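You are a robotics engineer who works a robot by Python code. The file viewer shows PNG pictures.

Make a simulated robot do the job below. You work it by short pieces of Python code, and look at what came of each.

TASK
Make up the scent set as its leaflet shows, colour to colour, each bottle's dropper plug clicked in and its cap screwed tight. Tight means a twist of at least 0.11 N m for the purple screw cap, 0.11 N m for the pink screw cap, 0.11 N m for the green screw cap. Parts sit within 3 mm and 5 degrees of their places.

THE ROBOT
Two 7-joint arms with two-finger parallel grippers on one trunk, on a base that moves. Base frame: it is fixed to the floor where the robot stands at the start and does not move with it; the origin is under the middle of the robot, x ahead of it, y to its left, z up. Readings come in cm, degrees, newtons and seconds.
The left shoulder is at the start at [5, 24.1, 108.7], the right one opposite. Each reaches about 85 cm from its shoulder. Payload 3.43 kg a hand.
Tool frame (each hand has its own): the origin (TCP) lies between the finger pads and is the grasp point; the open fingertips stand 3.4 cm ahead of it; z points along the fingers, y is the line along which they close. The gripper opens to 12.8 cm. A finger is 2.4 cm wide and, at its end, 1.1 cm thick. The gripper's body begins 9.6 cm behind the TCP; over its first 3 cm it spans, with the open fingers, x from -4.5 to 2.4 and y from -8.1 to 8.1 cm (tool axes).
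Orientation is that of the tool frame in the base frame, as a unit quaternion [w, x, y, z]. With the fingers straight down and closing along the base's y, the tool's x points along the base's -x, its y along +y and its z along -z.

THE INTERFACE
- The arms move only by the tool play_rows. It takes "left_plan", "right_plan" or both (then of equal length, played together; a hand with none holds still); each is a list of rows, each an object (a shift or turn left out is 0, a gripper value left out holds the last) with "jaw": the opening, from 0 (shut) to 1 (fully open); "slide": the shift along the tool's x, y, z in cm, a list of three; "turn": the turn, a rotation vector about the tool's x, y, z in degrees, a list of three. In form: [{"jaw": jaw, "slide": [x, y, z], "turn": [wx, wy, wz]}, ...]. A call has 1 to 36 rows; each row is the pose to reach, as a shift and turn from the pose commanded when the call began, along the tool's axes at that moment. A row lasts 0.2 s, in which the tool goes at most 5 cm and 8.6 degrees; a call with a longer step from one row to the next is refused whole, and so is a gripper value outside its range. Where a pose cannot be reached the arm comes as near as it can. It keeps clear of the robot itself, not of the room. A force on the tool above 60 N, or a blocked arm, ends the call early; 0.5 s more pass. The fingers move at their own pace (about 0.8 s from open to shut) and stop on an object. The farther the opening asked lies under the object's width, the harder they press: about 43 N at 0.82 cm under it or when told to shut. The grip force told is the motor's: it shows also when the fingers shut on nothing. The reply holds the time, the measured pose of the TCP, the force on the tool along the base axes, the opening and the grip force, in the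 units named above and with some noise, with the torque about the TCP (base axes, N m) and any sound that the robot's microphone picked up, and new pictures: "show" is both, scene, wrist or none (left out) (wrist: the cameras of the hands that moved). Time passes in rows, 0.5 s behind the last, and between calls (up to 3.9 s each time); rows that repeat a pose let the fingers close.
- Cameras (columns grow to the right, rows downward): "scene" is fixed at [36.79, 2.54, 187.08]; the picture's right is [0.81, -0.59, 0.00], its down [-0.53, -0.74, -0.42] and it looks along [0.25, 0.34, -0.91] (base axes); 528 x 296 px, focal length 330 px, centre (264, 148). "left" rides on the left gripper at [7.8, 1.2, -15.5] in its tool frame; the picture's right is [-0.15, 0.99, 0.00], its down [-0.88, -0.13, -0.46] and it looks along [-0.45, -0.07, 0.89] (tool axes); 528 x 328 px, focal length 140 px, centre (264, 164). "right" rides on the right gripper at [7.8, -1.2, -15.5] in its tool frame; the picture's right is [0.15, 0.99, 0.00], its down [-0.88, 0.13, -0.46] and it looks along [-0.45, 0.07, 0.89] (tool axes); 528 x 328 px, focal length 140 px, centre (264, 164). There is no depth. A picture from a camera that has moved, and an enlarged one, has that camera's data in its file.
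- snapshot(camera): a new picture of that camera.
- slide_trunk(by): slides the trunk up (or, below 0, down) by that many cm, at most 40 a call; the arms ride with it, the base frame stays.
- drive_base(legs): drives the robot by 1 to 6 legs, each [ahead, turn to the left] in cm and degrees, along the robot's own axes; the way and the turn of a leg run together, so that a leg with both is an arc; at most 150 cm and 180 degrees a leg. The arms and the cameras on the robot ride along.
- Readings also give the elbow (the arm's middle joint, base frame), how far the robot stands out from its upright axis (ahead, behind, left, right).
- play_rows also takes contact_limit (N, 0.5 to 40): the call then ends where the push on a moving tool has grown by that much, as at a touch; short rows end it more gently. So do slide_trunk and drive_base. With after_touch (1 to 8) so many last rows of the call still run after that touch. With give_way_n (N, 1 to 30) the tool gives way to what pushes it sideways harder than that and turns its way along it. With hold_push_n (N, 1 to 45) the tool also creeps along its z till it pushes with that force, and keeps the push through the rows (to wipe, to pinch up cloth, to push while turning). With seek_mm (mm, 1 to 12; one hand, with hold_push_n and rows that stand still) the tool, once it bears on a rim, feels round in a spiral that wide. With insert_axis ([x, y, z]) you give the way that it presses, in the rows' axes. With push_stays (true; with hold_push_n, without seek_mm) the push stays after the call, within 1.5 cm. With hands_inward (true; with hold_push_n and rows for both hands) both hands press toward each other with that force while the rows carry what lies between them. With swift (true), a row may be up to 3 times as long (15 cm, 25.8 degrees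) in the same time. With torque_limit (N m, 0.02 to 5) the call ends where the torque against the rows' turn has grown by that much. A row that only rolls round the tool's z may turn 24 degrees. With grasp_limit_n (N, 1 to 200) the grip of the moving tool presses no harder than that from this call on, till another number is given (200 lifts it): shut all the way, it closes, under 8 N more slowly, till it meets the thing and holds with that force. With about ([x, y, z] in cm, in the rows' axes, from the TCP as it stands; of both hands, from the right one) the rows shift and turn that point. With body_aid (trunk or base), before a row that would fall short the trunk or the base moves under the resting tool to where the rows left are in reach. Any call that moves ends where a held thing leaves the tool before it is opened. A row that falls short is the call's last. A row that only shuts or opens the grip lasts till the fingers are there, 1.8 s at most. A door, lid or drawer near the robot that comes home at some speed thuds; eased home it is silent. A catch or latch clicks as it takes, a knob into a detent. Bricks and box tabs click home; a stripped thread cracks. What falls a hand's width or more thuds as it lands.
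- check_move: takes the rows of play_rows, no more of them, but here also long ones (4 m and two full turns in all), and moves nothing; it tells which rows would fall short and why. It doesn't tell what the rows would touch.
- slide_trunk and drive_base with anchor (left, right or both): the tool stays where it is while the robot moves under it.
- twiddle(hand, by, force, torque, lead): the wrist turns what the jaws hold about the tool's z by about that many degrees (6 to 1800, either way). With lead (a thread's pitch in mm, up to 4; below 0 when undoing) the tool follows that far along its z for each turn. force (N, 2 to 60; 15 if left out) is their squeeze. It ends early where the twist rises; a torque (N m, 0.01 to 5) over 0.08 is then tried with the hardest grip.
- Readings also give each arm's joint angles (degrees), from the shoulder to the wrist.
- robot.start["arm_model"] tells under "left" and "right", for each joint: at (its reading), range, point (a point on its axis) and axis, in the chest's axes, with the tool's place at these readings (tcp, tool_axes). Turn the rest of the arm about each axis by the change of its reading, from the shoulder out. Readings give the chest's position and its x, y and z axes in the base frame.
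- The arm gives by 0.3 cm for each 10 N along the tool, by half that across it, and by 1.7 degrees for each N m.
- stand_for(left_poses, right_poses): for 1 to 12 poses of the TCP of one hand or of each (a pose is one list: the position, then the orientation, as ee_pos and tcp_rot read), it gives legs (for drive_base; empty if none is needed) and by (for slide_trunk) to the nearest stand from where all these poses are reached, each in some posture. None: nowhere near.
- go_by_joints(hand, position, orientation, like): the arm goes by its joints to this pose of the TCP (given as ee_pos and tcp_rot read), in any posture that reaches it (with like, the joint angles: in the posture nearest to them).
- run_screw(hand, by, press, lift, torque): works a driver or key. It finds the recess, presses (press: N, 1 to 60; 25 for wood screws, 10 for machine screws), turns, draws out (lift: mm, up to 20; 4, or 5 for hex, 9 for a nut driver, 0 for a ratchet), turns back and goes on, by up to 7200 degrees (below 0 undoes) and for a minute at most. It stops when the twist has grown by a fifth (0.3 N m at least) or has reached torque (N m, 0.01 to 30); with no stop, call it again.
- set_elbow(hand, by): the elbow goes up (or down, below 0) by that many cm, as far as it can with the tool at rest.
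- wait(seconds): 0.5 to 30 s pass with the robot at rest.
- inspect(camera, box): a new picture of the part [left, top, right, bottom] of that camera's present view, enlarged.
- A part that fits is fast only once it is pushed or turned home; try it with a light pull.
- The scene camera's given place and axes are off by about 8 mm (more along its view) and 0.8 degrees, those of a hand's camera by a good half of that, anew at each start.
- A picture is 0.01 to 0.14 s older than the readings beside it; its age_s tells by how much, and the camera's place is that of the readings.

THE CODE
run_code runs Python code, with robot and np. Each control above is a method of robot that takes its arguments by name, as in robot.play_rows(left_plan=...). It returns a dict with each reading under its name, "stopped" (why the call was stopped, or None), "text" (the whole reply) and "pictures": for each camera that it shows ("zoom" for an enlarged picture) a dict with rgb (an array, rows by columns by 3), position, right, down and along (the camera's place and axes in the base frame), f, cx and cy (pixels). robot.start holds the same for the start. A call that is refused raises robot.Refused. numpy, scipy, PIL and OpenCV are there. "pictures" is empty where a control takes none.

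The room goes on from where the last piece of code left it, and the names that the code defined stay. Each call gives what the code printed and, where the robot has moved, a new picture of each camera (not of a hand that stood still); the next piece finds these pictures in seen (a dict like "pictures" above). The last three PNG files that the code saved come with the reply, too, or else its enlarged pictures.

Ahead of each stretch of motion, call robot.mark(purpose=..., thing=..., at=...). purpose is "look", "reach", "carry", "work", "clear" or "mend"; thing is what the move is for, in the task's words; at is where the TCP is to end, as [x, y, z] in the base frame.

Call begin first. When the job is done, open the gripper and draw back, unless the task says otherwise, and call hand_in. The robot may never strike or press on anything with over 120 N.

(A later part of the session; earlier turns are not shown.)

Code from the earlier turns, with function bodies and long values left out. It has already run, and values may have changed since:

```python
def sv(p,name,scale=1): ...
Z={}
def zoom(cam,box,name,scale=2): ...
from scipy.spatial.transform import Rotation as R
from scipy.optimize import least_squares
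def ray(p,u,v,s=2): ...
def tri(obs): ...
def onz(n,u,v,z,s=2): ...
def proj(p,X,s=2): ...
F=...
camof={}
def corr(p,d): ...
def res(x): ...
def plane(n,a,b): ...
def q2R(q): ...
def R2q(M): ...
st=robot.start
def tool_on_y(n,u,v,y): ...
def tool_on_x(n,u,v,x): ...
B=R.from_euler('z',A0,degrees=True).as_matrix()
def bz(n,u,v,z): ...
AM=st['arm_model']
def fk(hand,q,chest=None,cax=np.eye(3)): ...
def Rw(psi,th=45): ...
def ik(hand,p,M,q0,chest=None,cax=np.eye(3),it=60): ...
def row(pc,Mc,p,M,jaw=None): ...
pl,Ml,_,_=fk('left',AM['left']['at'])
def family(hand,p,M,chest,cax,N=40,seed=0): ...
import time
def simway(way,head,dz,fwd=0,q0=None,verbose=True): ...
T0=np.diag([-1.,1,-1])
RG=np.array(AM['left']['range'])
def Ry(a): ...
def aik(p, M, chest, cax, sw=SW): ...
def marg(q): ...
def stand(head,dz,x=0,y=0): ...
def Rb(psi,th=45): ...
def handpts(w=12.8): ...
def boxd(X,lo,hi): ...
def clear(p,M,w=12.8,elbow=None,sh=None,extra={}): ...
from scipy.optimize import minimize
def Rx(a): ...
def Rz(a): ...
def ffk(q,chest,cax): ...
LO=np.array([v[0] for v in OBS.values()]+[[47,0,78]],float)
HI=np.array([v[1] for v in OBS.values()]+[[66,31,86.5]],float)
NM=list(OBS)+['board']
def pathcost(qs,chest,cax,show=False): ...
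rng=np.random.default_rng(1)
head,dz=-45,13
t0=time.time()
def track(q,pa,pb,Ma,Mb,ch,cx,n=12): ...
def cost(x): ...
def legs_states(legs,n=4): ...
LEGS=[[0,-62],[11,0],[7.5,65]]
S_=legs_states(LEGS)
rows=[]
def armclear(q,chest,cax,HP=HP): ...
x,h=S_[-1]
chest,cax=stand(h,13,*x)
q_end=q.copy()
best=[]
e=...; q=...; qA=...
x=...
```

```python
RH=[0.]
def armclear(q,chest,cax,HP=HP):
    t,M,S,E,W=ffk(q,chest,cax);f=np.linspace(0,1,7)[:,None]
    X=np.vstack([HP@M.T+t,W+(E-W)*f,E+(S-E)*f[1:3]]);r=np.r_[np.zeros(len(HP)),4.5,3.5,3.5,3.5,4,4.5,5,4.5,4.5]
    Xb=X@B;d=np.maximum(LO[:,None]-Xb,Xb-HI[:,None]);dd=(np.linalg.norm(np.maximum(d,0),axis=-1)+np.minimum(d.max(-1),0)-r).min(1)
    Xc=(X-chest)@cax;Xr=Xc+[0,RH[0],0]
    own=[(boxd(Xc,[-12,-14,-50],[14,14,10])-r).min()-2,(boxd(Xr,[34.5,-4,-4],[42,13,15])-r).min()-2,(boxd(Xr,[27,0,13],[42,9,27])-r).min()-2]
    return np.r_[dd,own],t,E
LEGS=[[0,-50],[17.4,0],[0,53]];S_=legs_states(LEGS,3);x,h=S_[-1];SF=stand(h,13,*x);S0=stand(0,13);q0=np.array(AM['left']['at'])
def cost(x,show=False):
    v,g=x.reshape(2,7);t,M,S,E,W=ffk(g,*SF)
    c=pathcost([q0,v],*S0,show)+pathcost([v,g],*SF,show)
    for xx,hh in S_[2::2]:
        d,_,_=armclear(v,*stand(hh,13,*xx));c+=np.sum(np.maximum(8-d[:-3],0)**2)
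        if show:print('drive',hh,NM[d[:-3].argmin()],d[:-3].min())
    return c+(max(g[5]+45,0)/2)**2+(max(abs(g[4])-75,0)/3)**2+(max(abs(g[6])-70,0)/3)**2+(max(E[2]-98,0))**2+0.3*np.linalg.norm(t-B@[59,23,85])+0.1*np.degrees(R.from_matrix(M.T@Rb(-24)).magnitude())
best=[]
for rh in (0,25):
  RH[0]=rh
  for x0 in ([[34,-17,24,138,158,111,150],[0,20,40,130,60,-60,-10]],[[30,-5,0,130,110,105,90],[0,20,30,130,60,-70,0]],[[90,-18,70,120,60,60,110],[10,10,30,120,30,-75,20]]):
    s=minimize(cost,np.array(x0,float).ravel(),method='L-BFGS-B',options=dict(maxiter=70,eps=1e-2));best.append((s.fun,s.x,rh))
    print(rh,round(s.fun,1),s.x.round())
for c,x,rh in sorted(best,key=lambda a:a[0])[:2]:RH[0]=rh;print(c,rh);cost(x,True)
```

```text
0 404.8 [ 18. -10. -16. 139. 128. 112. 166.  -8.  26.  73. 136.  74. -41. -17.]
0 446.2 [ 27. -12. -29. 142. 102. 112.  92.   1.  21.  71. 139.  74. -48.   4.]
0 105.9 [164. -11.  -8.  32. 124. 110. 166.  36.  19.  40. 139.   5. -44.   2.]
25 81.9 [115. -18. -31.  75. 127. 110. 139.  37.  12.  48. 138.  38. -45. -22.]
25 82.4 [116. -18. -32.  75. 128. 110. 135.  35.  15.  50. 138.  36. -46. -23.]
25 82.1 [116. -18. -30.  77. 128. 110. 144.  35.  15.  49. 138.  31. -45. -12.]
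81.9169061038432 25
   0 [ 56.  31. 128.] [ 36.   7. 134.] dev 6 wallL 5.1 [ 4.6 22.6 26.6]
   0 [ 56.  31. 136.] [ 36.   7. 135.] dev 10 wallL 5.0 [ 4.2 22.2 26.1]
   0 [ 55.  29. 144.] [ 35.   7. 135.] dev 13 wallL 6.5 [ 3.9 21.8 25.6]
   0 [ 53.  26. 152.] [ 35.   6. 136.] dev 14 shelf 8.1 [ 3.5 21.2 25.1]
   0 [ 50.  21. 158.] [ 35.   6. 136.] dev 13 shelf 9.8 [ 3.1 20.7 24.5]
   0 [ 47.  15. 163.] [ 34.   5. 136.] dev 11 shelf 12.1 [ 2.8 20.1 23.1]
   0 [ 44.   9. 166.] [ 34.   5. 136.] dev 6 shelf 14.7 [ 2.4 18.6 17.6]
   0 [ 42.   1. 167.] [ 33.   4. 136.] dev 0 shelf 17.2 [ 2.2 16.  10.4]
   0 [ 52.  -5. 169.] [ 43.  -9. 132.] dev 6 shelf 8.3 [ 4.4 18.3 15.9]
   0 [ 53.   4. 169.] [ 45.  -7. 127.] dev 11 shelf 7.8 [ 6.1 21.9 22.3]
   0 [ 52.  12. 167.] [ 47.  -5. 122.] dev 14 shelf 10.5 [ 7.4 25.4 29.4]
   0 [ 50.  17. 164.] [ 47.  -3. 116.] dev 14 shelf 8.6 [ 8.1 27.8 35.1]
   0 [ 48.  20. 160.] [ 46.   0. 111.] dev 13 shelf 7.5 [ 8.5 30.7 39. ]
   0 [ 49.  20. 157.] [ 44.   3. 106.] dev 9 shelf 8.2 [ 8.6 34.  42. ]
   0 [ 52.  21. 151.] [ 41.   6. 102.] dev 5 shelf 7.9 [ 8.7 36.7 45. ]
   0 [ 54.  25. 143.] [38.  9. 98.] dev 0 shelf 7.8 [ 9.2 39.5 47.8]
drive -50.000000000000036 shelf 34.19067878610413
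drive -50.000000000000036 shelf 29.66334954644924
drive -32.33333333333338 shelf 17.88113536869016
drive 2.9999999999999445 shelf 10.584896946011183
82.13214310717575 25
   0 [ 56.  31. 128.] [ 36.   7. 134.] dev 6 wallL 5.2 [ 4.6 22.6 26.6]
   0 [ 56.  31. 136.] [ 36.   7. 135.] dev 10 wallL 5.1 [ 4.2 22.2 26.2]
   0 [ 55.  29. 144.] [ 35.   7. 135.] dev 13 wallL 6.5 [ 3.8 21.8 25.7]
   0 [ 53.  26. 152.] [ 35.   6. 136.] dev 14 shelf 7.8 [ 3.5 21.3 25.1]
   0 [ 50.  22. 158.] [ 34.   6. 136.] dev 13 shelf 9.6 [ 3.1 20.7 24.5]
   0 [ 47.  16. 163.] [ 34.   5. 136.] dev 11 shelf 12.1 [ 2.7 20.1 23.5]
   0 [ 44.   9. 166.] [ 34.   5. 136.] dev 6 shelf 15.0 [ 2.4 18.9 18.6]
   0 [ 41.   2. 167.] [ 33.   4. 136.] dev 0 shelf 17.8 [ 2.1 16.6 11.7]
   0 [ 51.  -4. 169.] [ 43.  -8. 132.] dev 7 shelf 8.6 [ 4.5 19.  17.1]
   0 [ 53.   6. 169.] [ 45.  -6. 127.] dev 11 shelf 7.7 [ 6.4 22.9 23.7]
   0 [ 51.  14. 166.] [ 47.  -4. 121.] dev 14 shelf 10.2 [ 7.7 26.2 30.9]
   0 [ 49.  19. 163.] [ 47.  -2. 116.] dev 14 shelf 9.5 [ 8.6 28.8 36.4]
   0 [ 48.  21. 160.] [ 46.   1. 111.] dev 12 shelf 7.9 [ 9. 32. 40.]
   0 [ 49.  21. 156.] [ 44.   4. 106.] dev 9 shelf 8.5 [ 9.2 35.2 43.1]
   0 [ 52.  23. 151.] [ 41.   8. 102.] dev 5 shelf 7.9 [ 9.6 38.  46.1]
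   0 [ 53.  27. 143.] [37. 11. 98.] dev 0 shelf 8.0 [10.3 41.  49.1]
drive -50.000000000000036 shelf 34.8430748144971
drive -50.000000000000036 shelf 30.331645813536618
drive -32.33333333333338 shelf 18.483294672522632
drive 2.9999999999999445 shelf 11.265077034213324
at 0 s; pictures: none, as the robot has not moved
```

```python
def pathcost(qs,chest,cax,show=False):
    c=0;L=0
    for k,(a,b) in enumerate(zip(qs[:-1],qs[1:])):
        ta=ffk(a,chest,cax)[0];tb=ffk(b,chest,cax)[0];tp=ta
        for f in np.linspace(0,1,8)[1:]:
            q=a+(b-a)*f;d,t,E=armclear(q,chest,cax);dev=np.linalg.norm(t-(ta+(tb-ta)*f));sink=min(ta[2],tb[2])-t[2];L+=np.linalg.norm(t-tp);tp=t
            c+=np.sum(np.maximum(7-d[:-3],0)**2)+np.sum(np.maximum(3-d[-3:],0)**2)+max(dev-16,0)**2*2+max(sink-2,0)**2*3
            if show:print('  ',k,(B.T@t).round(),(B.T@E).round(),'dev',round(dev),NM[d[:-3].argmin()],d[:-3].min().round(1),d[-3:])
        c+=np.sum(np.maximum(6-np.minimum(b-RG[:,0],RG[:,1]-b),0)**2)+np.abs(b-a).sum()*0.01
    return c+0.25*L
LEGS=[[0,-48],[17.4,0],[0,51]];S_=legs_states(LEGS,3);x,h=S_[-1];SF=stand(h,13,*x);S0=stand(-48,13)
q0=np.array(AM['left']['at'])
for f in np.linspace(0,1,15):q0,e,_=ik('left',pl,Ml,q0,*stand(-48*f,0))
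for f in np.linspace(0,1,15):q0,e,_=ik('left',pl,Ml,q0,*stand(-48,13*f))
print(q0)
best=[];t0=time.time()
for rh in (0,25):
  RH[0]=rh
  for x0 in ([[-7,36,-42,136,100,100,77],[0,20,30,130,60,-60,0]],[[10,30,-10,130,110,105,70],[0,20,30,130,60,-70,0]],[[60,0,80,135,0,-10,110],[0,5,30,120,20,-75,20]],[[20,10,20,135,150,90,150],[0,10,20,120,30,-60,0]]):
    s=minimize(cost,np.array(x0,float).ravel(),method='L-BFGS-B',options=dict(maxiter=70,eps=1e-2));best.append((s.fun,s.x,rh))
    print(rh,round(s.fun,1),s.x.round(),round(time.time()-t0))
for c,x,rh in sorted(best,key=lambda a:a[0])[:3]:RH[0]=rh;print(c,rh,x.round());cost(x,True)
```

```text
[132.7  40.2  65.1 106.7  61.   76.6  77.5]
0 54.4 [-36.  21.  33. 138.  43. 109.  77. -30.   4.  47. 138.  53. -45. -31.] 6
0 46.3 [ 63. -10.  22. 138.  55.  82.  84. -13.   9.  65. 138.  75. -45. -17.] 14
0 45.9 [ 62. -11.  22. 138.  55.  82. 119. -31.  25.  74. 138.  75. -45.  -8.] 21
0 89.5 [ -2.  -5.   4. 139.  40. 102. 161. -41.  10.  55. 138.  76. -44. -24.] 28
25 54.4 [-36.  21.  33. 138.  43. 109.  76. -31.   7.  47. 138.  53. -45. -30.] 34
25 52.0 [ 75. -17.  16. 138.  57.  82.  77.  25.   5.  69. 137.  71. -51.   1.] 41
25 45.5 [ 75. -17.  25. 137.  50.  73. 116. -31.  24.  71. 138.  75. -45. -13.] 48
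25 89.5 [ -2.  -5.   4. 139.  40. 102. 161. -41.  10.  55. 138.  76. -44. -24.] 55
45.48470783041192 25 [ 75. -17.  25. 137.  50.  73. 116. -31.  24.  71. 138.  75. -45. -13.]
   0 [ 53.  30. 114.] [ 49.  -5. 137.] dev 4 shelf 5.6 [16.  44.1 46.3]
   0 [ 52.  28. 120.] [ 47. -10. 135.] dev 7 shelf 7.2 [14.3 40.9 43.5]
   0 [ 51.  26. 125.] [ 45. -15. 132.] dev 8 shelf 9.0 [12.7 37.6 40.7]
   0 [ 50.  22. 128.] [ 42. -19. 128.] dev 8 shelf 10.6 [11.1 34.4 38.1]
   0 [ 49.  18. 130.] [ 38. -22. 124.] dev 6 shelf 12.6 [ 9.3 30.  35.4]
   0 [ 48.  15. 130.] [ 34. -24. 120.] dev 4 shelf 13.4 [ 7.3 25.5 32.5]
   0 [ 47.  12. 130.] [ 29. -24. 116.] dev 0 shelf 13.9 [ 5.  21.1 30.3]
   0 [ 29.  32. 133.] [ 43.  -5. 108.] dev 7 wallL 8.9 [ 5.  25.9 36.8]
   0 [ 32.  33. 137.] [ 40.  -1. 101.] dev 13 strainer 6.8 [ 4.5 32.1 41.5]
   0 [ 37.  33. 139.] [34.  4. 95.] dev 16 wallL 8.1 [ 5.  37.3 46.1]
   0 [ 44.  31. 139.] [28.  9. 92.] dev 16 wallL 8.3 [ 7.1 42.2 50.2]
   0 [ 50.  29. 134.] [21. 14. 92.] dev 13 wallL 8.3 [ 9.2 46.8 53.8]
   0 [ 54.  28. 127.] [14. 19. 94.] dev 8 shelf 7.0 [11.3 51.  56.7]
   0 [ 54.  26. 118.] [ 8. 24. 98.] dev 0 handle 6.8 [13.3 52.9 57.4]
drive -47.99999999999996 shelf 13.938296006145919
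drive -47.99999999999996 shelf 9.035924169953795
drive -30.99999999999993 shelf 10.49597548537809
drive 3.0000000000000906 wallL 11.406360278517063
45.905033576825225 0 [ 62. -11.  22. 138.  55.  82. 119. -31.  25.  74. 138.  75. -45.  -8.]
   0 [ 53.  30. 114.] [ 49.  -5. 136.] dev 5 shelf 5.8 [16.3 21.6 22.2]
   0 [ 52.  28. 120.] [ 48. -11. 133.] dev 8 shelf 7.3 [14.8 18.2 19.6]
   0 [ 51.  25. 124.] [ 46. -15. 129.] dev 10 shelf 8.7 [13.5 14.7 17.6]
   0 [ 51.  21. 127.] [ 43. -19. 124.] dev 9 shelf 10.0 [12.  11.  16.4]
   0 [ 50.  17. 128.] [ 40. -21. 119.] dev 7 shelf 11.7 [10.2  7.1 16.2]
   0 [ 49.  13. 128.] [ 36. -22. 114.] dev 4 shelf 12.4 [ 7.9  3.7 16. ]
   0 [ 48.  10. 127.] [ 31. -22. 109.] dev 0 shelf 12.9 [ 5.   2.9 14.1]
   0 [ 30.  31. 131.] [ 41.  -2. 103.] dev 8 strainer 6.9 [ 4.7  9.6 19.6]
   0 [ 32.  33. 136.] [37.  2. 97.] dev 13 wallL 6.9 [ 4.7 16.1 24. ]
   0 [ 37.  33. 138.] [31.  7. 94.] dev 16 wallL 8.2 [ 6.1 22.2 25.9]
   0 [ 43.  31. 138.] [25. 11. 92.] dev 16 wallL 8.7 [ 8.  24.7 28.9]
   0 [ 49.  29. 134.] [19. 16. 92.] dev 13 wallL 8.2 [ 9.9 27.3 32.6]
   0 [ 53.  28. 128.] [13. 20. 94.] dev 8 wallL 6.9 [11.8 29.1 33.2]
   0 [ 53.  28. 119.] [ 8. 24. 98.] dev 0 handle 6.8 [13.5 29.1 34. ]
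drive -47.99999999999996 shelf 12.8779012200323
drive -47.99999999999996 shelf 7.9755293838401755
drive -30.99999999999993 shelf 8.81961524280441
drive 3.0000000000000906 strainer 10.50489061166014
46.33642621707485 0 [ 63. -10.  22. 138.  55.  82.  84. -13.   9.  65. 138.  75. -45. -17.]
   0 [ 53.  30. 114.] [ 49.  -5. 136.] dev 5 shelf 5.7 [16.3 21.7 22.3]
   0 [ 52.  28. 120.] [ 48. -10. 133.] dev 8 shelf 7.0 [14.9 18.3 19.7]
   0 [ 51.  25. 124.] [ 46. -15. 129.] dev 9 shelf 8.4 [13.6 14.9 17.7]
   0 [ 50.  22. 127.] [ 43. -18. 125.] dev 9 shelf 10.0 [12.2 11.4 16.5]
   0 [ 50.  17. 129.] [ 40. -21. 119.] dev 7 shelf 11.8 [10.4  7.5 16.2]
   0 [ 49.  13. 128.] [ 36. -22. 114.] dev 4 shelf 12.8 [ 8.2  4.  16.1]
   0 [ 48.  10. 127.] [ 32. -22. 109.] dev 0 shelf 13.3 [ 5.5  3.1 14.2]
   0 [ 30.  31. 131.] [ 42.  -3. 104.] dev 7 strainer 7.5 [ 4.8  8.  18.6]
   0 [ 33.  32. 136.] [39. -0. 99.] dev 13 strainer 6.7 [ 4.1 12.8 22.3]
   0 [ 38.  32. 138.] [35.  3. 96.] dev 16 wallL 7.0 [ 4.  17.8 24.9]
   0 [ 44.  31. 138.] [30.  5. 93.] dev 16 wallL 7.7 [ 4.8 22.5 27.9]
   0 [ 50.  29. 134.] [24.  8. 91.] dev 13 wallL 8.7 [ 5.9 25.1 30.5]
   0 [ 53.  27. 127.] [19. 11. 91.] dev 8 shelf 6.7 [ 7.  26.9 31.9]
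   0 [ 54.  26. 119.] [14. 14. 92.] dev 0 handle 6.7 [ 8.  27.  33.7]
drive -47.99999999999996 shelf 13.310775126391796
drive -47.99999999999996 shelf 8.40840329019968
drive -30.99999999999993 shelf 10.221264341284872
drive 3.0000000000000906 wallL 9.996425754506085
at 0 s; pictures: none, as the robot has not moved
```

```python
def vR(ax,a):
    c,s=np.cos(a),np.sin(a);M=np.zeros(a.shape+(3,3));i,j=(ax+1)%3,(ax+2)%3
    M[...,ax,ax]=1;M[...,i,i]=c;M[...,j,j]=c;M[...,i,j]=-s;M[...,j,i]=s;return M
def vfk(q,chest,cax):
    a=np.radians(q);S=chest+cax@[5,24.12,0];Rs=cax@vR(1,-a[...,0])@vR(0,a[...,1])@vR(2,a[...,2]);E=S+Rs@[2,0,-31.];Rf=Rs@vR(1,-a[...,3]);W=E+Rf@[-2,0,-30.];M=Rf@vR(2,a[...,4])@vR(1,-a[...,5])@vR(2,a[...,6])@T0
    return W+23.6*M[...,2],M,S,E,W
HS=np.array([[0,7,3],[0,-7,3],[2.4,8.1,-10],[2.4,-8.1,-10],[-4.5,8.1,-12],[-4.5,-8.1,-12],[8,1.2,-17],[-4.5,0,-17]]);rS=np.r_[1.5,1.5,0,0,0,0,2.3,3,4.5,3.5,4,5,4.5]
def vclear(q,chest,cax):
    t,M,S,E,W=vfk(q,chest,cax)
    X=np.concatenate([np.einsum('...ij,kj->...ki',M,HS)+t[...,None,:],np.stack([W,W+(E-W)/3,W+(E-W)*2/3,E,E+(S-E)/3],-2)],-2).astype(np.float32)
    Xb=X@B;d=np.min([(boxd(Xb,LO[i],HI[i])-rS).min(-1) for i in (0,1,2,4,5,7,9)],0);Xc=(X-chest)@cax
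    own=np.min([(boxd(Xc,*b)-rS).min(-1) for b in [([-12,-14,-50],[14,14,10]),([34.5,-4,-4],[42,13,15]),([27,0,13],[42,9,27])]],0)
    return d,own,t
def vseg(a,b,stn):
    f=np.linspace(0,1,8)[:,None];q=a[:,None]+(b-a)[:,None]*f;d,own,t=vclear(q,*stn)
    dev=np.linalg.norm(t-(t[:,:1]+(t[:,-1:]-t[:,:1])*f),axis=-1).max(1);sink=np.minimum(t[:,0,2],t[:,-1,2])-t[:,:,2].min(1)
    return (np.maximum(7-d[:,1:],0)**2).sum(1)+(np.maximum(5-own[:,1:],0)**2).sum(1)+3*np.maximum(dev-16.5,0)**2+3*np.maximum(sink-2,0)**2+.25*np.linalg.norm(np.diff(t,axis=1),axis=-1).sum(1)+(np.maximum(6-np.minimum(b-RG[:,0],RG[:,1]-b),0)**2).sum(1)+.01*np.abs(b-a).sum(1)
def vcost(x,mode):
    v,g=x[:,:7],x[:,7:];c=vseg(np.tile(q0,(len(x),1)),v,S0)+vseg(v,g,SF if mode==0 else S0)
    for xx,hh in S_[4::1]:c+=np.maximum(7-vclear(v if mode==0 else g,*stand(hh,13,*xx))[0],0)**2
    t,M,S,E,W=vfk(g,*SF);ang=np.degrees(np.arccos(np.clip((np.einsum('nij,ij->n',M,Rb(-24))-1)/2,-1,1)))
    return c+(np.maximum(g[:,5]+35,0)/2)**2+(np.maximum(abs(g[:,4])-75,0)/3)**2+(np.maximum(abs(g[:,6])-110,0)/3)**2+np.maximum(E[:,2]-104,0)**2+.3*np.linalg.norm(t-B@[59,23,85],axis=1)+.1*ang
res_=[];t0=time.time()
for mode in (0,1):
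  for trial in range(3):
    N=240;X=rng.uniform(np.tile(RG[:,0],2),np.tile(RG[:,1],2),(N,14));X[:,7:]=rng.normal([0,10,30,120,0,-70,20],[30,15,30,15,40,25,50],(N,7));c=vcost(X,mode)
    for it in range(260):
        top=np.argsort(c)[:N//6];U=X+rng.uniform(.4,.8,(N,1))*(X[rng.choice(top,N)]-X+X[rng.permutation(N)]-X[rng.permutation(N)]);U=np.where(rng.random((N,14))<.92,U,X);cu=vcost(U,mode);k=cu<c;X[k]=U[k];c[k]=cu[k]
    i=c.argmin();res_.append((c[i],mode,X[i].copy()));print(mode,round(c[i],1),X[i].round(),round(time.time()-t0))
RH[0]=0
for c,mode,x in sorted(res_,key=lambda a:a[0])[:2]:
    print(c,mode);pathcost([q0,x[:7]],*S0,True);pathcost([x[:7],x[7:]],*(SF if mode==0 else S0),True)
```

```text
0 43.8 [ 63. -11.  21. 135.  48.  84.  77. -50.  27.  70. 138.  72. -35.  -1.] 12
0 43.1 [ 64. -10.  17. 133.  49.  89.  77. -36.   7.  60. 138.  75. -35. -37.] 23
0 43.1 [ 64. -10.  17. 133.  49.  89.  77. -36.   7.  60. 138.  75. -35. -36.] 35
1 61.5 [ 55. -17.  58. 138. -30.  59.  20.  54. -11.   2. 138. -75. -35.  14.] 46
1 61.5 [ 56. -17.  58. 138. -30.  59.  21.  54. -11.   2. 138. -75. -35.  14.] 57
1 61.5 [ 55. -17.  58. 138. -30.  59.  21.  54. -11.   2. 138. -75. -35.  14.] 69
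43.137810930089415 0
   0 [ 53.  30. 115.] [ 49.  -5. 136.] dev 5 shelf 5.6 [16.3 21.7 22.3]
   0 [ 52.  28. 121.] [ 48. -10. 134.] dev 9 shelf 7.0 [14.9 18.3 19.7]
   0 [ 51.  25. 126.] [ 46. -15. 130.] dev 10 shelf 8.4 [13.5 14.9 17.6]
   0 [ 50.  20. 129.] [ 43. -18. 125.] dev 10 shelf 10.1 [12.1 11.3 16.3]
   0 [ 49.  16. 130.] [ 40. -21. 120.] dev 8 shelf 11.7 [10.4  7.5 15.9]
   0 [ 48.  11. 130.] [ 36. -22. 115.] dev 4 shelf 13.5 [ 8.3  3.7 15.1]
   0 [ 46.   8. 128.] [ 32. -22. 110.] dev 0 strainer 14.2 [ 5.6  2.3 12.6]
   0 [ 32.  29. 131.] [ 41.  -3. 103.] dev 7 strainer 6.8 [ 4.4  7.6 17.2]
   0 [ 35.  31. 134.] [36. -0. 98.] dev 13 strainer 7.0 [ 3.3 13.2 21.8]
   0 [ 41.  31. 135.] [30.  3. 93.] dev 16 wallL 7.2 [ 3.5 18.4 25.9]
   0 [ 47.  30. 132.] [23.  6. 91.] dev 17 wallL 7.3 [ 4.4 23.  29.4]
   0 [ 52.  29. 126.] [16. 10. 91.] dev 14 handle 7.8 [ 5.5 25.5 31.7]
   0 [ 54.  27. 118.] [ 9. 13. 93.] dev 8 handle 5.5 [ 6.4 26.5 33.9]
   0 [ 52.  26. 108.] [ 3. 16. 96.] dev 0 handle 3.5 [ 7.4 27.4 36.2]
43.13781618761948 0
   0 [ 53.  30. 115.] [ 49.  -5. 136.] dev 5 shelf 5.6 [16.3 21.7 22.3]
   0 [ 52.  28. 121.] [ 48. -10. 134.] dev 9 shelf 7.0 [14.9 18.3 19.7]
   0 [ 51.  25. 126.] [ 46. -15. 130.] dev 10 shelf 8.4 [13.5 14.9 17.6]
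   0 [ 50.  20. 129.] [ 43. -18. 125.] dev 10 shelf 10.1 [12.1 11.3 16.3]
   0 [ 49.  16. 130.] [ 40. -21. 120.] dev 8 shelf 11.7 [10.4  7.5 15.9]
   0 [ 48.  11. 130.] [ 36. -22. 115.] dev 4 shelf 13.5 [ 8.3  3.7 15.1]
   0 [ 46.   8. 128.] [ 32. -22. 110.] dev 0 strainer 14.2 [ 5.6  2.3 12.6]
   0 [ 32.  29. 131.] [ 41.  -3. 103.] dev 7 strainer 6.8 [ 4.4  7.6 17.2]
   0 [ 35.  31. 134.] [36. -0. 98.] dev 13 strainer 7.0 [ 3.3 13.2 21.8]
   0 [ 41.  31. 135.] [30.  3. 93.] dev 16 wallL 7.2 [ 3.5 18.4 25.9]
   0 [ 47.  30. 132.] [23.  6. 91.] dev 17 wallL 7.3 [ 4.4 23.  29.4]
   0 [ 52.  29. 126.] [16. 10. 91.] dev 14 handle 7.8 [ 5.5 25.5 31.7]
   0 [ 54.  27. 118.] [ 9. 13. 93.] dev 8 handle 5.5 [ 6.4 26.5 33.9]
   0 [ 52.  26. 108.] [ 3. 16. 96.] dev 0 handle 3.5 [ 7.4 27.4 36.2]
at 0 s; pictures: none, as the robot has not moved
```

```python
def show(r,h='left'):
    print('stopped:',r['stopped'],'| clock',r.get('clock'))
    M=q2R(r[h+'_tcp_rot']);z=B.T@M[:,2]
    with np.printoptions(precision=2):
        print(' pos',B.T@np.array(r[h+'_ee_pos']),'psi %.1f tilt %.1f'%(np.degrees(np.arctan2(z[1],z[0])),np.degrees(np.arccos(-z[2]))),'F',B.T@np.array(r[h+'_ft_force']),'T',B.T@np.array(r[h+'_torque']),'w',r[h+'_grip_width'],'g',r[h+'_grasp_force'])
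    print(' q',r[h+'_joint angles'],'elbow',B.T@np.array(r[h+'_elbow']),'chest',r.get('chest position'),r.get('robot x, y, heading'))
    ex={k:v for k,v in r.items() if k not in st}
    if ex:print(' extra',ex)
robot.mark(purpose='reach',thing='green bottle',at=[float(v) for v in B@[59.3,23.2,85]])
r=robot.drive_base(legs=[[0,-48]],anchor='left');show(r)
if r['stopped'] is None:
    r=robot.slide_trunk(by=13,anchor='left');show(r)
print(r['text'])
```

```text
stopped: None | clock 7.7
 pos [ 54.21  29.23 108.02] psi 0.0 tilt 0.0 F [ 1.15  1.01 -0.2 ] T [ 0.   -0.03  0.02] w 12.8 g 0.0
 q [138.8, 36.0, 47.3, 93.5, 52.0, 95.0, 81.9] elbow [ 47.8   0.4 127.9] chest [-0.01, -0.0, 108.73] [0.2, -0.26, -48.1]
stopped: None | clock 10.1
code24:6: RuntimeWarning: invalid value encountered in arccos
  print(' pos',B.T@np.array(r[h+'_ee_pos']),'psi %.1f tilt %.1f'%(np.degrees(np.arctan2(z[1],z[0])),np.degrees(np.arccos(-z[2]))),'F',B.T@np.array(r[h+'_ft_force']),'T',B.T@np.array(r[h+'_torque']),'w',r[h+'_grip_width'],'g',r[h+'_grasp_force'])
 pos [ 54.26  29.34 107.86] psi 0.0 tilt nan F [ 0.1  -0.03  0.4 ] T [-0.01  0.01  0.04] w 12.8 g 0.0
 q [132.5, 40.3, 65.0, 106.7, 61.3, 76.8, 77.1] elbow [ 50.3   0.4 137.3] chest [-0.03, 0.07, 121.6] [0.2, -0.26, -48.1]
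clock: 10.1
left_ee_pos: [43.31, 43.92, 107.86]
left_tcp_rot: [0.0, 0.002, 1.0, 0.0]
left_ft_force: [0.1, 0.0, 0.4]
left_torque: [-0.01, 0.01, 0.04]
left_grip_width: 12.8
left_grasp_force: 0.0
left_joint angles: [132.5, 40.3, 65.0, 106.7, 61.3, 76.8, 77.1]
left_elbow: [48.0, 15.09, 137.33]
right_ee_pos: [28.0, -24.3, 120.83]
right_tcp_rot: [0.001, 0.408, 0.913, 0.002]
right_ft_force: [0.2, -0.1, 0.1]
right_torque: [0.01, -0.01, -0.02]
right_grip_width: 12.81
right_grasp_force: 0.1
right_joint angles: [108.4, 0.9, -68.5, 82.3, -73.2, 112.9, -91.7]
right_elbow: [5.81, -40.56, 132.23]
trunk travel left (down, up): [-38.8, 1.3]
robot x, y, heading: [0.2, -0.26, -48.1]
stands out: [41.7, 28.0, 67.9, 29.9]
chest position: [-0.03, 0.07, 121.6]
chest axes: [[0.6674, -0.7447, 0.0001], [0.7447, 0.6674, 0.0], [0.0, 0.0001, 1.0]]
at 10 s; pictures: scene, right
```

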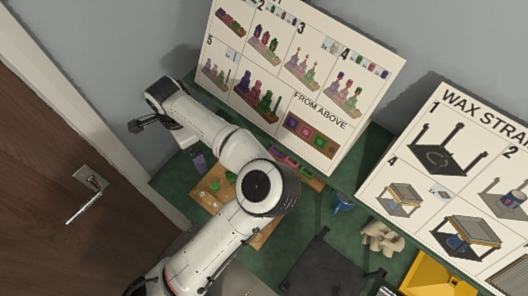

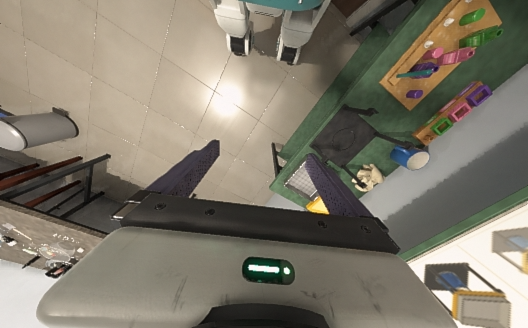

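```python
LAST=r
zoom('right',[375,0,515,115],'r1a');zoom('right',[400,72,510,160],'r1b');zoom('right',[380,130,528,290],'r1c')
```

```text
at 10 s; pictures: r1a.png, r1b.png, r1c.png
```

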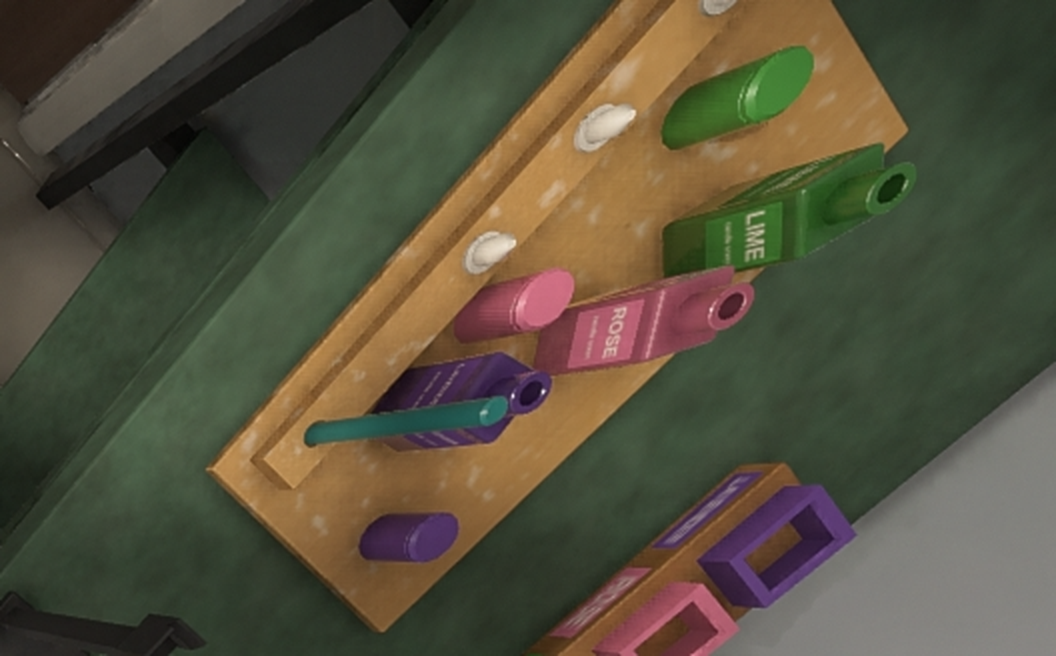

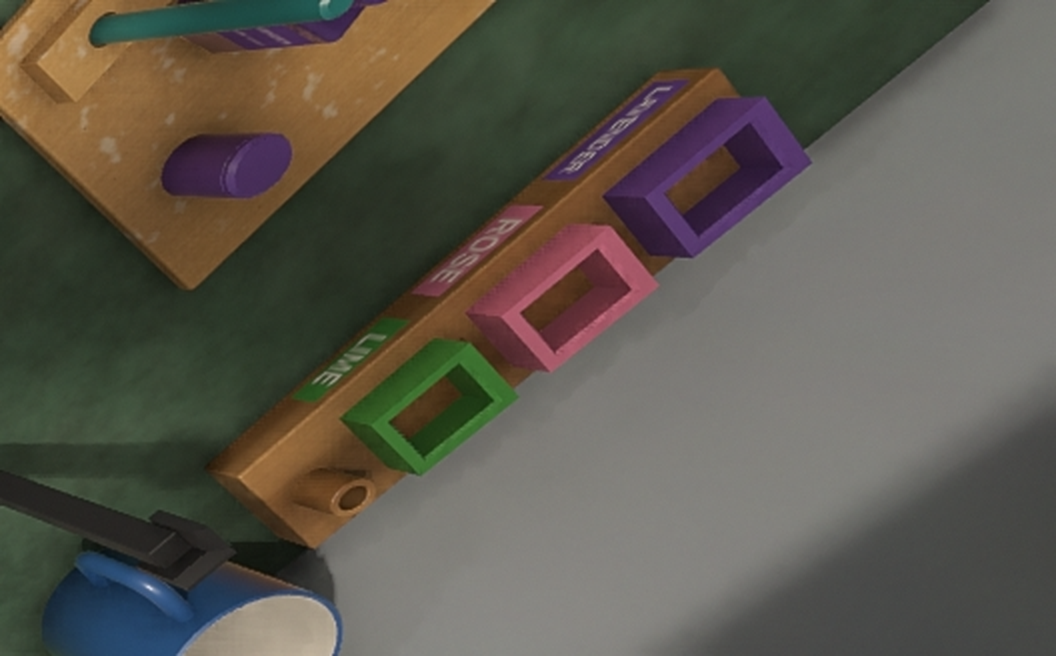

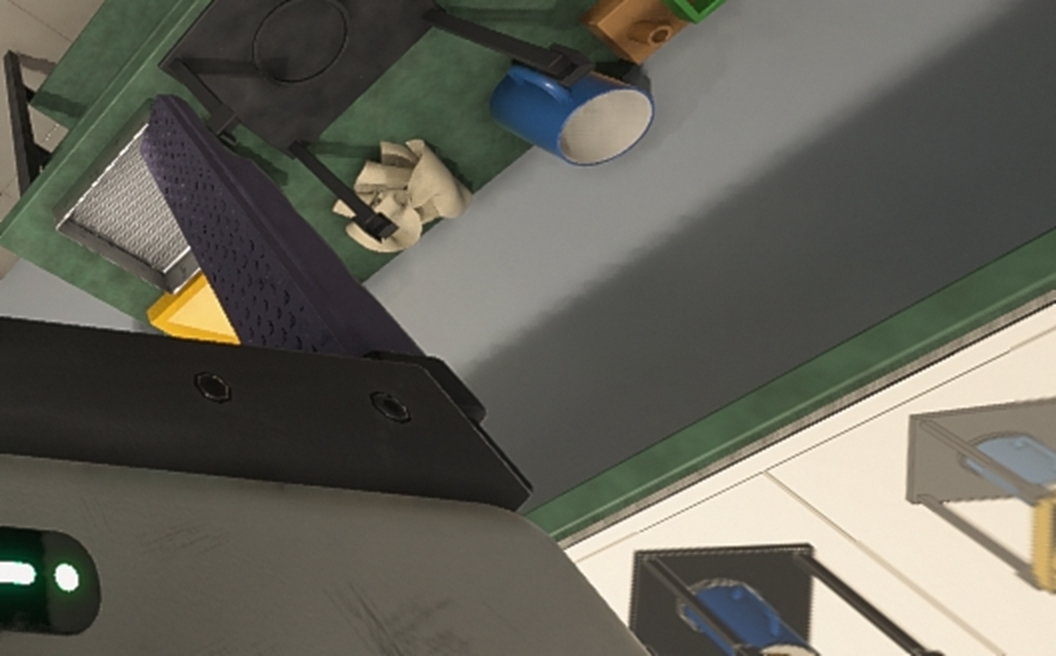

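```python
np.set_printoptions(precision=2)
for n in ['r1a','r1b','r1c']:camof[n]='right'
camof.update(n='left',o='left',m='scene')
def add(k,*o):F.setdefault(k,[]).extend(o)
add('b_fl',('r1a',908,129));add('b_fr',('r1a',384,631));add('b_nr',('r1a',217,469))
add('gneck',('r1a',891,189));add('pneck',('r1a',731,303));add('vneck',('r1a',530,392));add('gcap',('r1a',782,83));add('pcap',('r1a',548,297));add('vcap',('r1a',436,536));add('stick',('r1a',493,410))
add('p2',('r1a',632,114));add('p3',('r1a',512,242));add('st_nl',('r1b',717,69));add('st_nr',('r1b',239,477))
add('vs_nl',('r1b',766,97));add('vs_nr',('r1b',645,200));add('ps_nl',('r1b',608,225));add('ps_nr',('r1b',502,317));add('gs_nl',('r1b',469,343))
add('gs_nr',('r1b',373,424),('c',644,405));add('vs_fl',('r1b',811,161),('e',760,387));add('cuprim',('r1c',612,88));F.pop('cuprim')
add('legtop',('r1b',205,565),('Sscene',651,460),('o',295,503))
FING=[('n',175,90,[1.2,6.4,3.4]),('n',175,187,[-1.2,6.4,3.4]),('o',775,76,[1.2,-6.4,3.4]),('o',805,172,[-1.2,-6.4,3.4]),('f',326,179,[1.2,6.4,3.4]),('f',293,282,[-1.2,6.4,3.4]),('Sright',439,283,[1.2,-6.4,3.4]),('Sright',439,310,[-1.2,-6.4,3.4])]
def mount(h):
    s=1 if h=='left' else -1;p=st['pictures'][h];Mt=np.array(AM[h]['tool_axes']).T
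    Mc=Mt.T@np.stack([p['right'],p['down'],p['along']],1);return np.array([7.8,1.2*s,-15.5]),Mc
print(mount('left'),mount('right'))
def toolcam(n):
    t,Mc=mount(camof[n]);q=dict(Z[n]);q['position']=t;q['right'],q['down'],q['along']=Mc.T;return q
keys=list(F)
def res(x):
    D=dict(scene=x[:6],left=x[6:12],right=x[12:18]);out=[];CC={n:corr(Z[n],D[camof[n]]) for n in camof}
    for i,k in enumerate(keys):
        X=x[18+3*i:21+3*i]
        for n,u,v in F[k]:out+=list((proj(CC[n],X)-[u,v])/2.0)
    for n,u,v,X in FING:out+=list((proj(corr(toolcam(n),D[camof[n]]),X)-[u,v])/4.0)
    out+=list(x[:6]/[.6,.6,.9,.6,.6,.6])+list(x[6:12]/[.4,.4,.5,.4,.4,.4])+list(x[12:18]/[.4,.4,.5,.4,.4,.4])
    return np.array(out)
x0=np.concatenate([np.zeros(18)]+[tri(F[k])[0] for k in keys])
s=least_squares(res,x0,loss='soft_l1');print(s.cost,s.x[:18].reshape(3,6),s.fun[-34:-18])
P={k:s.x[18+3*i:21+3*i] for i,k in enumerate(keys)}
for k in keys:print(k,B.T@P[k])
D0=dict(scene=s.x[:6],left=s.x[6:12],right=s.x[12:18]);C={n:corr(Z[n],D0[camof[n]]) for n in camof}
n2,c2=plane('r1c',(527,514),(1056,226))
for n,u,v in [('c',168,2),('c',1010,590),('i',36,232),('j',525,589)]:
    o,d=ray(C[n],u,v);print('shelf',B.T@(o+d*(c2-n2@o)/(n2@d)))
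for k,uv,z in [('vfr',(692,257),82.1),('pfl',(657,284),82.1),('pfr',(550,371),82.1),('gfl',(518,396),82.1),('gfr',(420,474),82.1),('tube',(354,497),82.2),('vin',(752,124),82.1),('vin',(665,195),82.1),('vin',(698,236),82.1),('vin',(784,168),82.1),('wall',(988,0),78),('stfr',(315,548),80.3)]:print(k,bz('r1b',*uv,z))
```

```text
(array([  7.8,   1.2, -15.5]), array([[-0.15, -0.88, -0.45],
       [ 0.99, -0.13, -0.07],
       [ 0.  , -0.46,  0.89]])) (array([  7.8,  -1.2, -15.5]), array([[ 0.14, -0.88, -0.45],
       [ 0.99,  0.13,  0.07],
       [-0.  , -0.46,  0.89]]))
48.60679291993901 [[ 0.59 -0.06  0.19  0.16  0.42 -0.95]
 [-0.16  0.18  0.19  0.21 -0.49  0.01]
 [ 0.18 -0.14 -0.02  0.23 -0.45  0.11]] [-0.76 -1.21 -0.75  0.71  0.21 -0.4   0.54  0.79  0.24 -0.39 -0.08  1.69  0.27 -0.25  0.28  0.78]
b_fl [65.28 30.47 78.95]
b_fr [65.41  0.74 79.05]
b_nr [47.72  0.66 79.09]
b_nl [47.64 30.34 78.98]
gneck [60.7  22.16 86.19]
pneck [59.23 15.93 86.22]
vneck [54.57  8.54 86.2 ]
gcap [55.03 24.5  82.35]
pcap [53.98 13.76 82.53]
vcap [59.99  4.08 82.42]
stick [50.66  4.53 90.22]
p1 [50.56 26.48 81.79]
p2 [50.58 20.53 81.68]
p3 [50.67 14.6  81.59]
st_nl [75.53 18.9  80.22]
st_nr [75.34 -4.07 80.39]
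vs_nl [76.8  18.19 82.03]
vs_nr [76.83 13.34 81.93]
ps_nl [76.77 11.82 81.93]
ps_nr [76.78  6.98 81.98]
gs_nl [76.76  5.47 81.93]
strip_nr [49.22  2.13 80.29]
strip_fr [52.06  2.16 80.42]
t_nl [42.08 44.49 78.17]
gs_nr [76.8   0.72 81.92]
vs_fl [81.61 18.23 81.95]
legtop [ 62.51 -11.88  94.16]
shelf [ 65.69  12.15 114.31]
shelf [ 65.71 -10.81 114.31]
shelf [ 66.02  40.23 114.16]
shelf [ 65.42  20.01 114.43]
vfr [81.4  13.23 82.1 ]
pfl [81.34 11.74 82.1 ]
pfr [81.41  6.88 82.1 ]
gfl [81.37  5.38 82.1 ]
gfr [81.34  0.54 82.1 ]
tube [79.57 -2.06 82.2 ]
vin [77.37 17.32 82.1 ]
vin [77.32 13.79 82.1 ]
vin [80.6  13.81 82.1 ]
vin [80.66 17.32 82.1 ]
wall [85.43 28.78 78.  ]
stfr [82.94 -4.06 80.3 ]
at 10 s; pictures: none, as the robot has not moved
```

```python
def chestof(r):return np.array(r['chest position']),np.array(r['chest axes']).T
S0=chestof(LAST);q0=np.array(LAST['left_joint angles'])
print(ffk(q0,*S0)[0],LAST['left_ee_pos'])
LEGS=[[0,-48],[17.6,0],[0,50]];S_=legs_states(LEGS,3);x,h=S_[-1];SF=stand(h,12.85,*x)
V=np.array([62,-8,21,136,52,84,82.]);G=np.array([-22,14,62,137,72,-45,-15.])
pathcost([q0,V],*S0,True);pathcost([V,G],*SF,True)
for xx,hh in S_[2:]:
    d,_,_=armclear(V,*stand(hh,13,*xx));print('drive',round(hh),NM[d[:-3].argmin()],d[:-3].min().round(1))
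t,M,*_=ffk(G,*SF);print(B.T@t,B.T@M)
```

```text
[ 43.26  43.93 107.87] [43.31, 43.92, 107.86]
   0 [ 53.  30. 114.] [ 49.  -5. 136.] dev 5 shelf 5.7 [16.43 21.8  22.4 ]
   0 [ 52.  29. 120.] [ 48. -10. 133.] dev 8 shelf 7.0 [15.08 18.52 19.96]
   0 [ 51.  26. 125.] [ 46. -15. 129.] dev 9 shelf 8.4 [13.82 15.36 18.07]
   0 [ 50.  22. 128.] [ 44. -18. 124.] dev 9 shelf 9.9 [12.46 11.93 16.95]
   0 [ 49.  18. 129.] [ 41. -20. 119.] dev 7 shelf 11.7 [10.78  8.35 16.75]
   0 [ 48.  14. 129.] [ 37. -21. 114.] dev 4 shelf 13.4 [ 8.62  5.07 16.78]
   0 [ 47.  10. 128.] [ 33. -21. 109.] dev 0 strainer 12.6 [ 5.9   4.05 14.67]
   0 [ 31.  30. 132.] [ 42.  -2. 103.] dev 8 strainer 7.1 [ 5.24  9.29 18.92]
   0 [ 34.  31. 137.] [38.  1. 98.] dev 14 strainer 7.3 [ 4.72 14.36 22.84]
   0 [ 40.  30. 139.] [33.  4. 94.] dev 18 wallL 9.0 [ 5.01 19.39 24.93]
   0 [ 47.  28. 137.] [28.  8. 92.] dev 18 wallL 10.1 [ 6.2  22.92 28.55]
   0 [ 53.  26. 132.] [22. 11. 91.] dev 15 shelf 5.8 [ 7.41 25.26 30.34]
   0 [ 57.  25. 124.] [16. 14. 92.] dev 9 shelf 3.8 [ 8.6  26.24 32.62]
   0 [ 56.  24. 114.] [11. 18. 94.] dev 0 shelf 5.2 [ 9.76 26.75 34.13]
drive -48 strainer 12.7
drive -48 strainer 11.5
drive -48 shelf 9.2
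drive -48 shelf 6.7
drive -31 shelf 9.8
drive -15 strainer 9.9
drive 2 strainer 10.9
[ 56.15  23.57 113.98] [[ 0.03  0.11  0.99]
 [-0.19  0.98 -0.11]
 [-0.98 -0.19  0.05]]
at 10 s; pictures: none, as the robot has not moved
```

```python
def show(r,h='left'):
    print('stopped:',r['stopped'],'| clock',r.get('clock'))
    M=q2R(r[h+'_tcp_rot']);z=B.T@M[:,2]
    print(' pos',B.T@np.array(r[h+'_ee_pos']),'psi %.1f tilt %.1f'%(np.degrees(np.arctan2(z[1],z[0])),np.degrees(np.arccos(np.clip(-z[2],-1,1)))),'F',B.T@np.array(r[h+'_ft_force']),'T',B.T@np.array(r[h+'_torque']),'w',r[h+'_grip_width'],'g',r[h+'_grasp_force'])
    print(' q',r[h+'_joint angles'],'elbow',(B.T@np.array(r[h+'_elbow'])).round(),'chest z',r['chest position'][2])
    ex={k:v for k,v in r.items() if k not in st}
    if ex:print(' extra',ex)
V=np.array([62,-8,19,135,50,89,80.]);pathcost([q0,V],*S0,True)
t,M,*_=ffk(V,*S0)
r=robot.go_by_joints(hand='left',position=[float(v) for v in t],orientation=[float(v) for v in R2q(M)],like=[float(v) for v in V]);show(r);LAST=r
```

```text
0 [ 53.  30. 114.] [ 49.  -5. 136.] dev 5 shelf 5.7 [16.42 21.79 22.4 ]
   0 [ 51.  28. 120.] [ 48. -10. 133.] dev 8 shelf 7.1 [15.07 18.51 19.95]
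   0 [ 50.  25. 125.] [ 46. -15. 129.] dev 10 shelf 8.5 [13.81 15.35 18.05]
   0 [ 49.  21. 128.] [ 44. -18. 124.] dev 9 shelf 10.1 [12.44 11.9  16.93]
   0 [ 48.  17. 129.] [ 41. -20. 119.] dev 8 shelf 11.9 [10.76  8.31 16.71]
   0 [ 47.  12. 128.] [ 37. -21. 114.] dev 4 shelf 13.6 [ 8.6   5.01 16.5 ]
   0 [ 46.   9. 127.] [ 32. -21. 109.] dev 0 strainer 12.6 [ 5.88  3.84 14.09]
Traceback (most recent call last):
  File "code28", line 11, in <module>
    r=robot.go_by_joints(hand='left',position=[float(v) for v in t],orientation=[float(v) for v in R2q(M)],like=[float(v) for v in V]);show(r);LAST=r
Refused: it found no way there; nothing moved
at 10 s; pictures: scene
```

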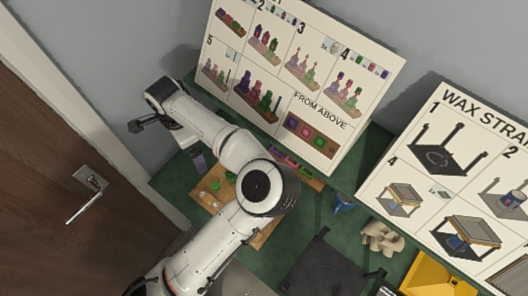

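```python
pc,Mc,*_=ffk(q0,*S0)
rows=[];q=q0.copy();pp,MM=pc,Mc
for f in np.linspace(0,1,11)[1:]:
    t,M,*_=ffk(q0+(V-q0)*f,*S0);rows.append(row(pc,Mc,t,M));q,e=track(q,pp,t,MM,M,*S0);pp,MM=t,M;print(q.round(),round(e,3))
print(robot.check_move(left_plan=rows)['text'])
zoom('scene',[60,150,330,296],'s2')
```

```text
[127.  35.  61. 110.  59.  76.  78.] 0.0
[122.  29.  57. 112.  56.  76.  80.] 0.0
[116.  22.  53. 115.  54.  76.  81.] 0.0
[110.  16.  49. 118.  52.  76.  83.] 0.0
[103.  10.  46. 121.  50.  76.  84.] 0.0
[ 97.   4.  42. 124.  48.  76.  85.] 0.0
[ 90.  -3.  39. 127.  47.  76.  87.] 0.0
[ 83.  -9.  35. 129.  45.  77.  88.] 0.0
[ 75. -15.  31. 132.  44.  77.  89.] 0.0
[ 68. -22.  27. 135.  43.  78.  91.] 0.0
every row is in reach
at 10 s; pictures: scene, s2.png
```

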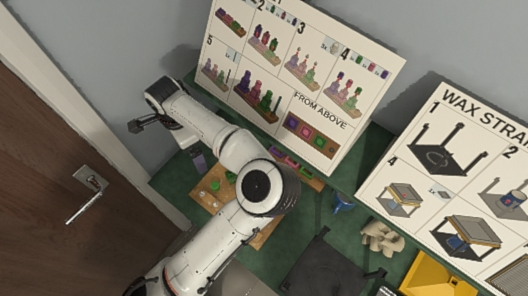

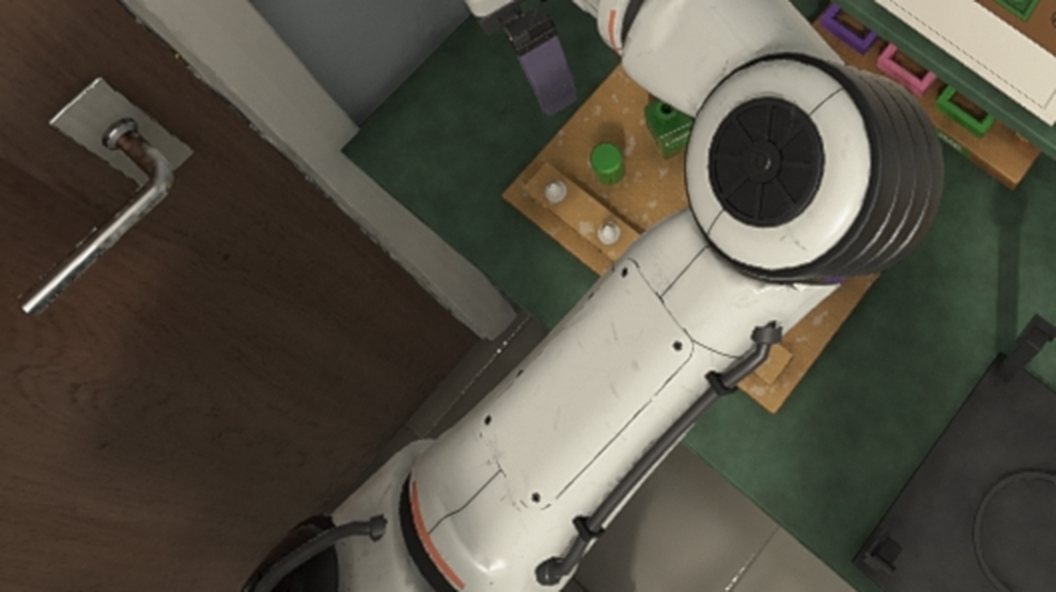

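```python
for V in ([62,8,25,130,50,89,80],[50,5,25,130,50,89,80],[40,10,20,130,55,85,70],[70,5,25,130,50,89,80],[30,12,15,130,60,80,60]):
    V=np.array(V,float);print(V);pathcost([q0,V],*S0,True)
    print([(round(hh),NM[d[:-3].argmin()],float(d[:-3].min().round(1))) for xx,hh in S_[2:] for d in [armclear(V,*stand(hh,13,*xx))[0]]])
```

```text
[ 62.   8.  25. 130.  50.  89.  80.]
   0 [ 52.  31. 113.] [ 50.  -4. 135.] dev 4 wallL 5.4 [16.99 22.58 23.18]
   0 [ 50.  30. 119.] [ 50.  -8. 132.] dev 7 wallL 5.7 [16.17 20.14 21.57]
   0 [ 49.  28. 123.] [ 49. -12. 129.] dev 8 wallL 7.8 [15.41 17.89 20.42]
   0 [ 48.  25. 127.] [ 47. -15. 124.] dev 8 shelf 8.9 [14.56 15.87 19.89]
   0 [ 48.  21. 129.] [ 46. -16. 119.] dev 6 shelf 10.2 [13.46 13.88 20.02]
   0 [ 47.  17. 130.] [ 43. -17. 114.] dev 4 shelf 11.7 [12.   12.01 20.8 ]
   0 [ 46.  14. 129.] [ 40. -17. 109.] dev 0 strainer 9.9 [10.09 11.42 20.81]
[(-48, 'strainer', 10.1), (-48, 'strainer', 10.0), (-48, 'shelf', 8.3), (-48, 'shelf', 5.8), (-31, 'shelf', 7.1), (-15, 'strainer', 10.1), (2, 'wallL', 9.8)]
[ 50.   5.  25. 130.  50.  89.  80.]
   0 [ 52.  31. 114.] [ 50.  -5. 135.] dev 5 wallL 5.3 [16.94 22.28 23.01]
   0 [ 51.  30. 119.] [ 50.  -9. 131.] dev 8 wallL 5.9 [16.1  19.63 21.39]
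   0 [ 50.  27. 124.] [ 49. -13. 126.] dev 10 shelf 7.0 [15.27 17.26 20.48]
   0 [ 49.  24. 127.] [ 47. -15. 121.] dev 9 shelf 7.8 [14.21 15.22 20.42]
   0 [ 49.  19. 129.] [ 44. -17. 115.] dev 7 shelf 8.9 [12.72 13.14 21.21]
   0 [ 48.  15. 129.] [ 41. -17. 109.] dev 4 strainer 9.8 [10.67 12.43 22.72]
   0 [ 47.  12. 128.] [ 38. -15. 103.] dev 0 strainer 5.2 [ 8.07 12.82 20.96]
[(-48, 'strainer', 5.3), (-48, 'strainer', 4.5), (-48, 'strainer', 4.3), (-48, 'strainer', 4.3), (-31, 'strainer', 4.3), (-15, 'strainer', 4.5), (2, 'stick', 9.6)]
[ 40.  10.  20. 130.  55.  85.  70.]
   0 [ 52.  32. 114.] [ 50.  -5. 134.] dev 6 wallL 4.3 [17.15 22.4  23.24]
   0 [ 51.  31. 121.] [ 50.  -9. 130.] dev 10 wallL 4.7 [16.5  19.97 21.99]
   0 [ 50.  28. 126.] [ 49. -12. 124.] dev 12 shelf 7.0 [15.79 17.91 21.6 ]
   0 [ 50.  24. 130.] [ 48. -14. 118.] dev 11 shelf 7.6 [14.75 16.26 22.16]
   0 [ 50.  19. 132.] [ 45. -14. 112.] dev 9 shelf 8.4 [13.19 15.28 23.59]
   0 [ 50.  14. 133.] [ 42. -13. 105.] dev 5 strainer 6.2 [11.06 15.78 24.01]
   0 [ 49.  10. 131.] [ 38. -11. 100.] dev 0 strainer 1.6 [ 8.51 15.37 20.37]
[(-48, 'strainer', 1.7), (-48, 'strainer', 0.8), (-48, 'strainer', 0.7), (-48, 'strainer', 0.7), (-31, 'strainer', 0.7), (-15, 'strainer', 3.3), (2, 'stick', 8.5)]
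[ 70.   5.  25. 130.  50.  89.  80.]
   0 [ 52.  30. 113.] [ 50.  -4. 136.] dev 4 shelf 5.6 [16.86 22.54 23.06]
   0 [ 51.  30. 118.] [ 49.  -8. 134.] dev 7 wallL 6.2 [15.89 20.   21.22]
   0 [ 50.  27. 123.] [ 48. -12. 130.] dev 8 shelf 8.1 [15.   17.59 19.74]
   0 [ 49.  24. 126.] [ 47. -15. 126.] dev 7 shelf 9.4 [14.08 15.35 18.75]
   0 [ 48.  21. 128.] [ 45. -17. 122.] dev 6 shelf 10.8 [13.01 12.9  18.35]
   0 [ 47.  17. 129.] [ 42. -19. 117.] dev 3 shelf 12.3 [11.66 10.53 18.56]
   0 [ 46.  14. 129.] [ 40. -20. 113.] dev 0 strainer 13.9 [ 9.95  8.44 18.96]
[(-48, 'shelf', 14.0), (-48, 'shelf', 11.6), (-48, 'shelf', 9.1), (-48, 'shelf', 6.6), (-31, 'shelf', 8.5), (-15, 'shelf', 9.2), (2, 'wallL', 9.3)]
[ 30.  12.  15. 130.  60.  80.  60.]
   0 [ 52.  32. 115.] [ 51.  -5. 134.] dev 8 wallL 3.5 [17.25 22.38 23.32]
   0 [ 51.  32. 122.] [ 50.  -9. 129.] dev 12 wallL 3.9 [16.69 20.03 22.33]
   0 [ 50.  29. 129.] [ 50. -12. 122.] dev 15 shelf 6.7 [15.98 18.14 22.36]
   0 [ 51.  24. 133.] [ 48. -13. 115.] dev 14 shelf 6.9 [14.83 16.77 23.46]
   0 [ 51.  17. 136.] [ 45. -13. 108.] dev 11 shelf 6.9 [13.08 16.56 25.44]
   0 [ 52.  11. 135.] [ 42. -10. 102.] dev 7 strainer 2.9 [10.79 17.56 22.74]
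   0 [ 52.   5. 133.] [37. -7. 96.] dev 0 strainer 1.2 [ 8.41 14.1  19.34]
[(-48, 'strainer', 1.3), (-48, 'strainer', -1.7), (-48, 'strainer', -2.5), (-48, 'strainer', -2.5), (-31, 'strainer', -2.5), (-15, 'strainer', 4.4), (2, 'board', 9.5)]
at 10 s; pictures: none, as the robot has not moved
```

```python
def gbj(V,stn):
    t,M,*_=ffk(V,*stn)
    return robot.go_by_joints(hand='left',position=[float(v) for v in t],orientation=[float(v) for v in R2q(M)],like=[float(v) for v in V])
V=np.array([70,4,22,130,48,92,80.]);pathcost([q0,V],*S0,True)
try:
    r=gbj(V,S0);show(r);LAST=r
except robot.Refused as e:print('refused',e)
```

```text
0 [ 52.  30. 114.] [ 50.  -4. 136.] dev 4 shelf 5.7 [16.82 22.49 23.01]
   0 [ 51.  29. 119.] [ 49.  -8. 134.] dev 7 wallL 6.4 [15.81 19.89 21.11]
   0 [ 49.  27. 123.] [ 48. -12. 130.] dev 8 shelf 8.5 [14.88 17.42 19.57]
   0 [ 48.  24. 127.] [ 46. -15. 127.] dev 8 shelf 9.9 [13.93 15.09 18.52]
   0 [ 47.  20. 129.] [ 44. -18. 122.] dev 6 shelf 11.5 [12.82 12.52 18.08]
   0 [ 46.  16. 129.] [ 42. -19. 117.] dev 4 shelf 13.2 [11.43 10.   18.27]
   0 [ 45.  12. 129.] [ 39. -20. 113.] dev 0 strainer 14.0 [ 9.66  7.83 17.89]
refused it found no way there; nothing moved
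at 10 s; pictures: scene
```

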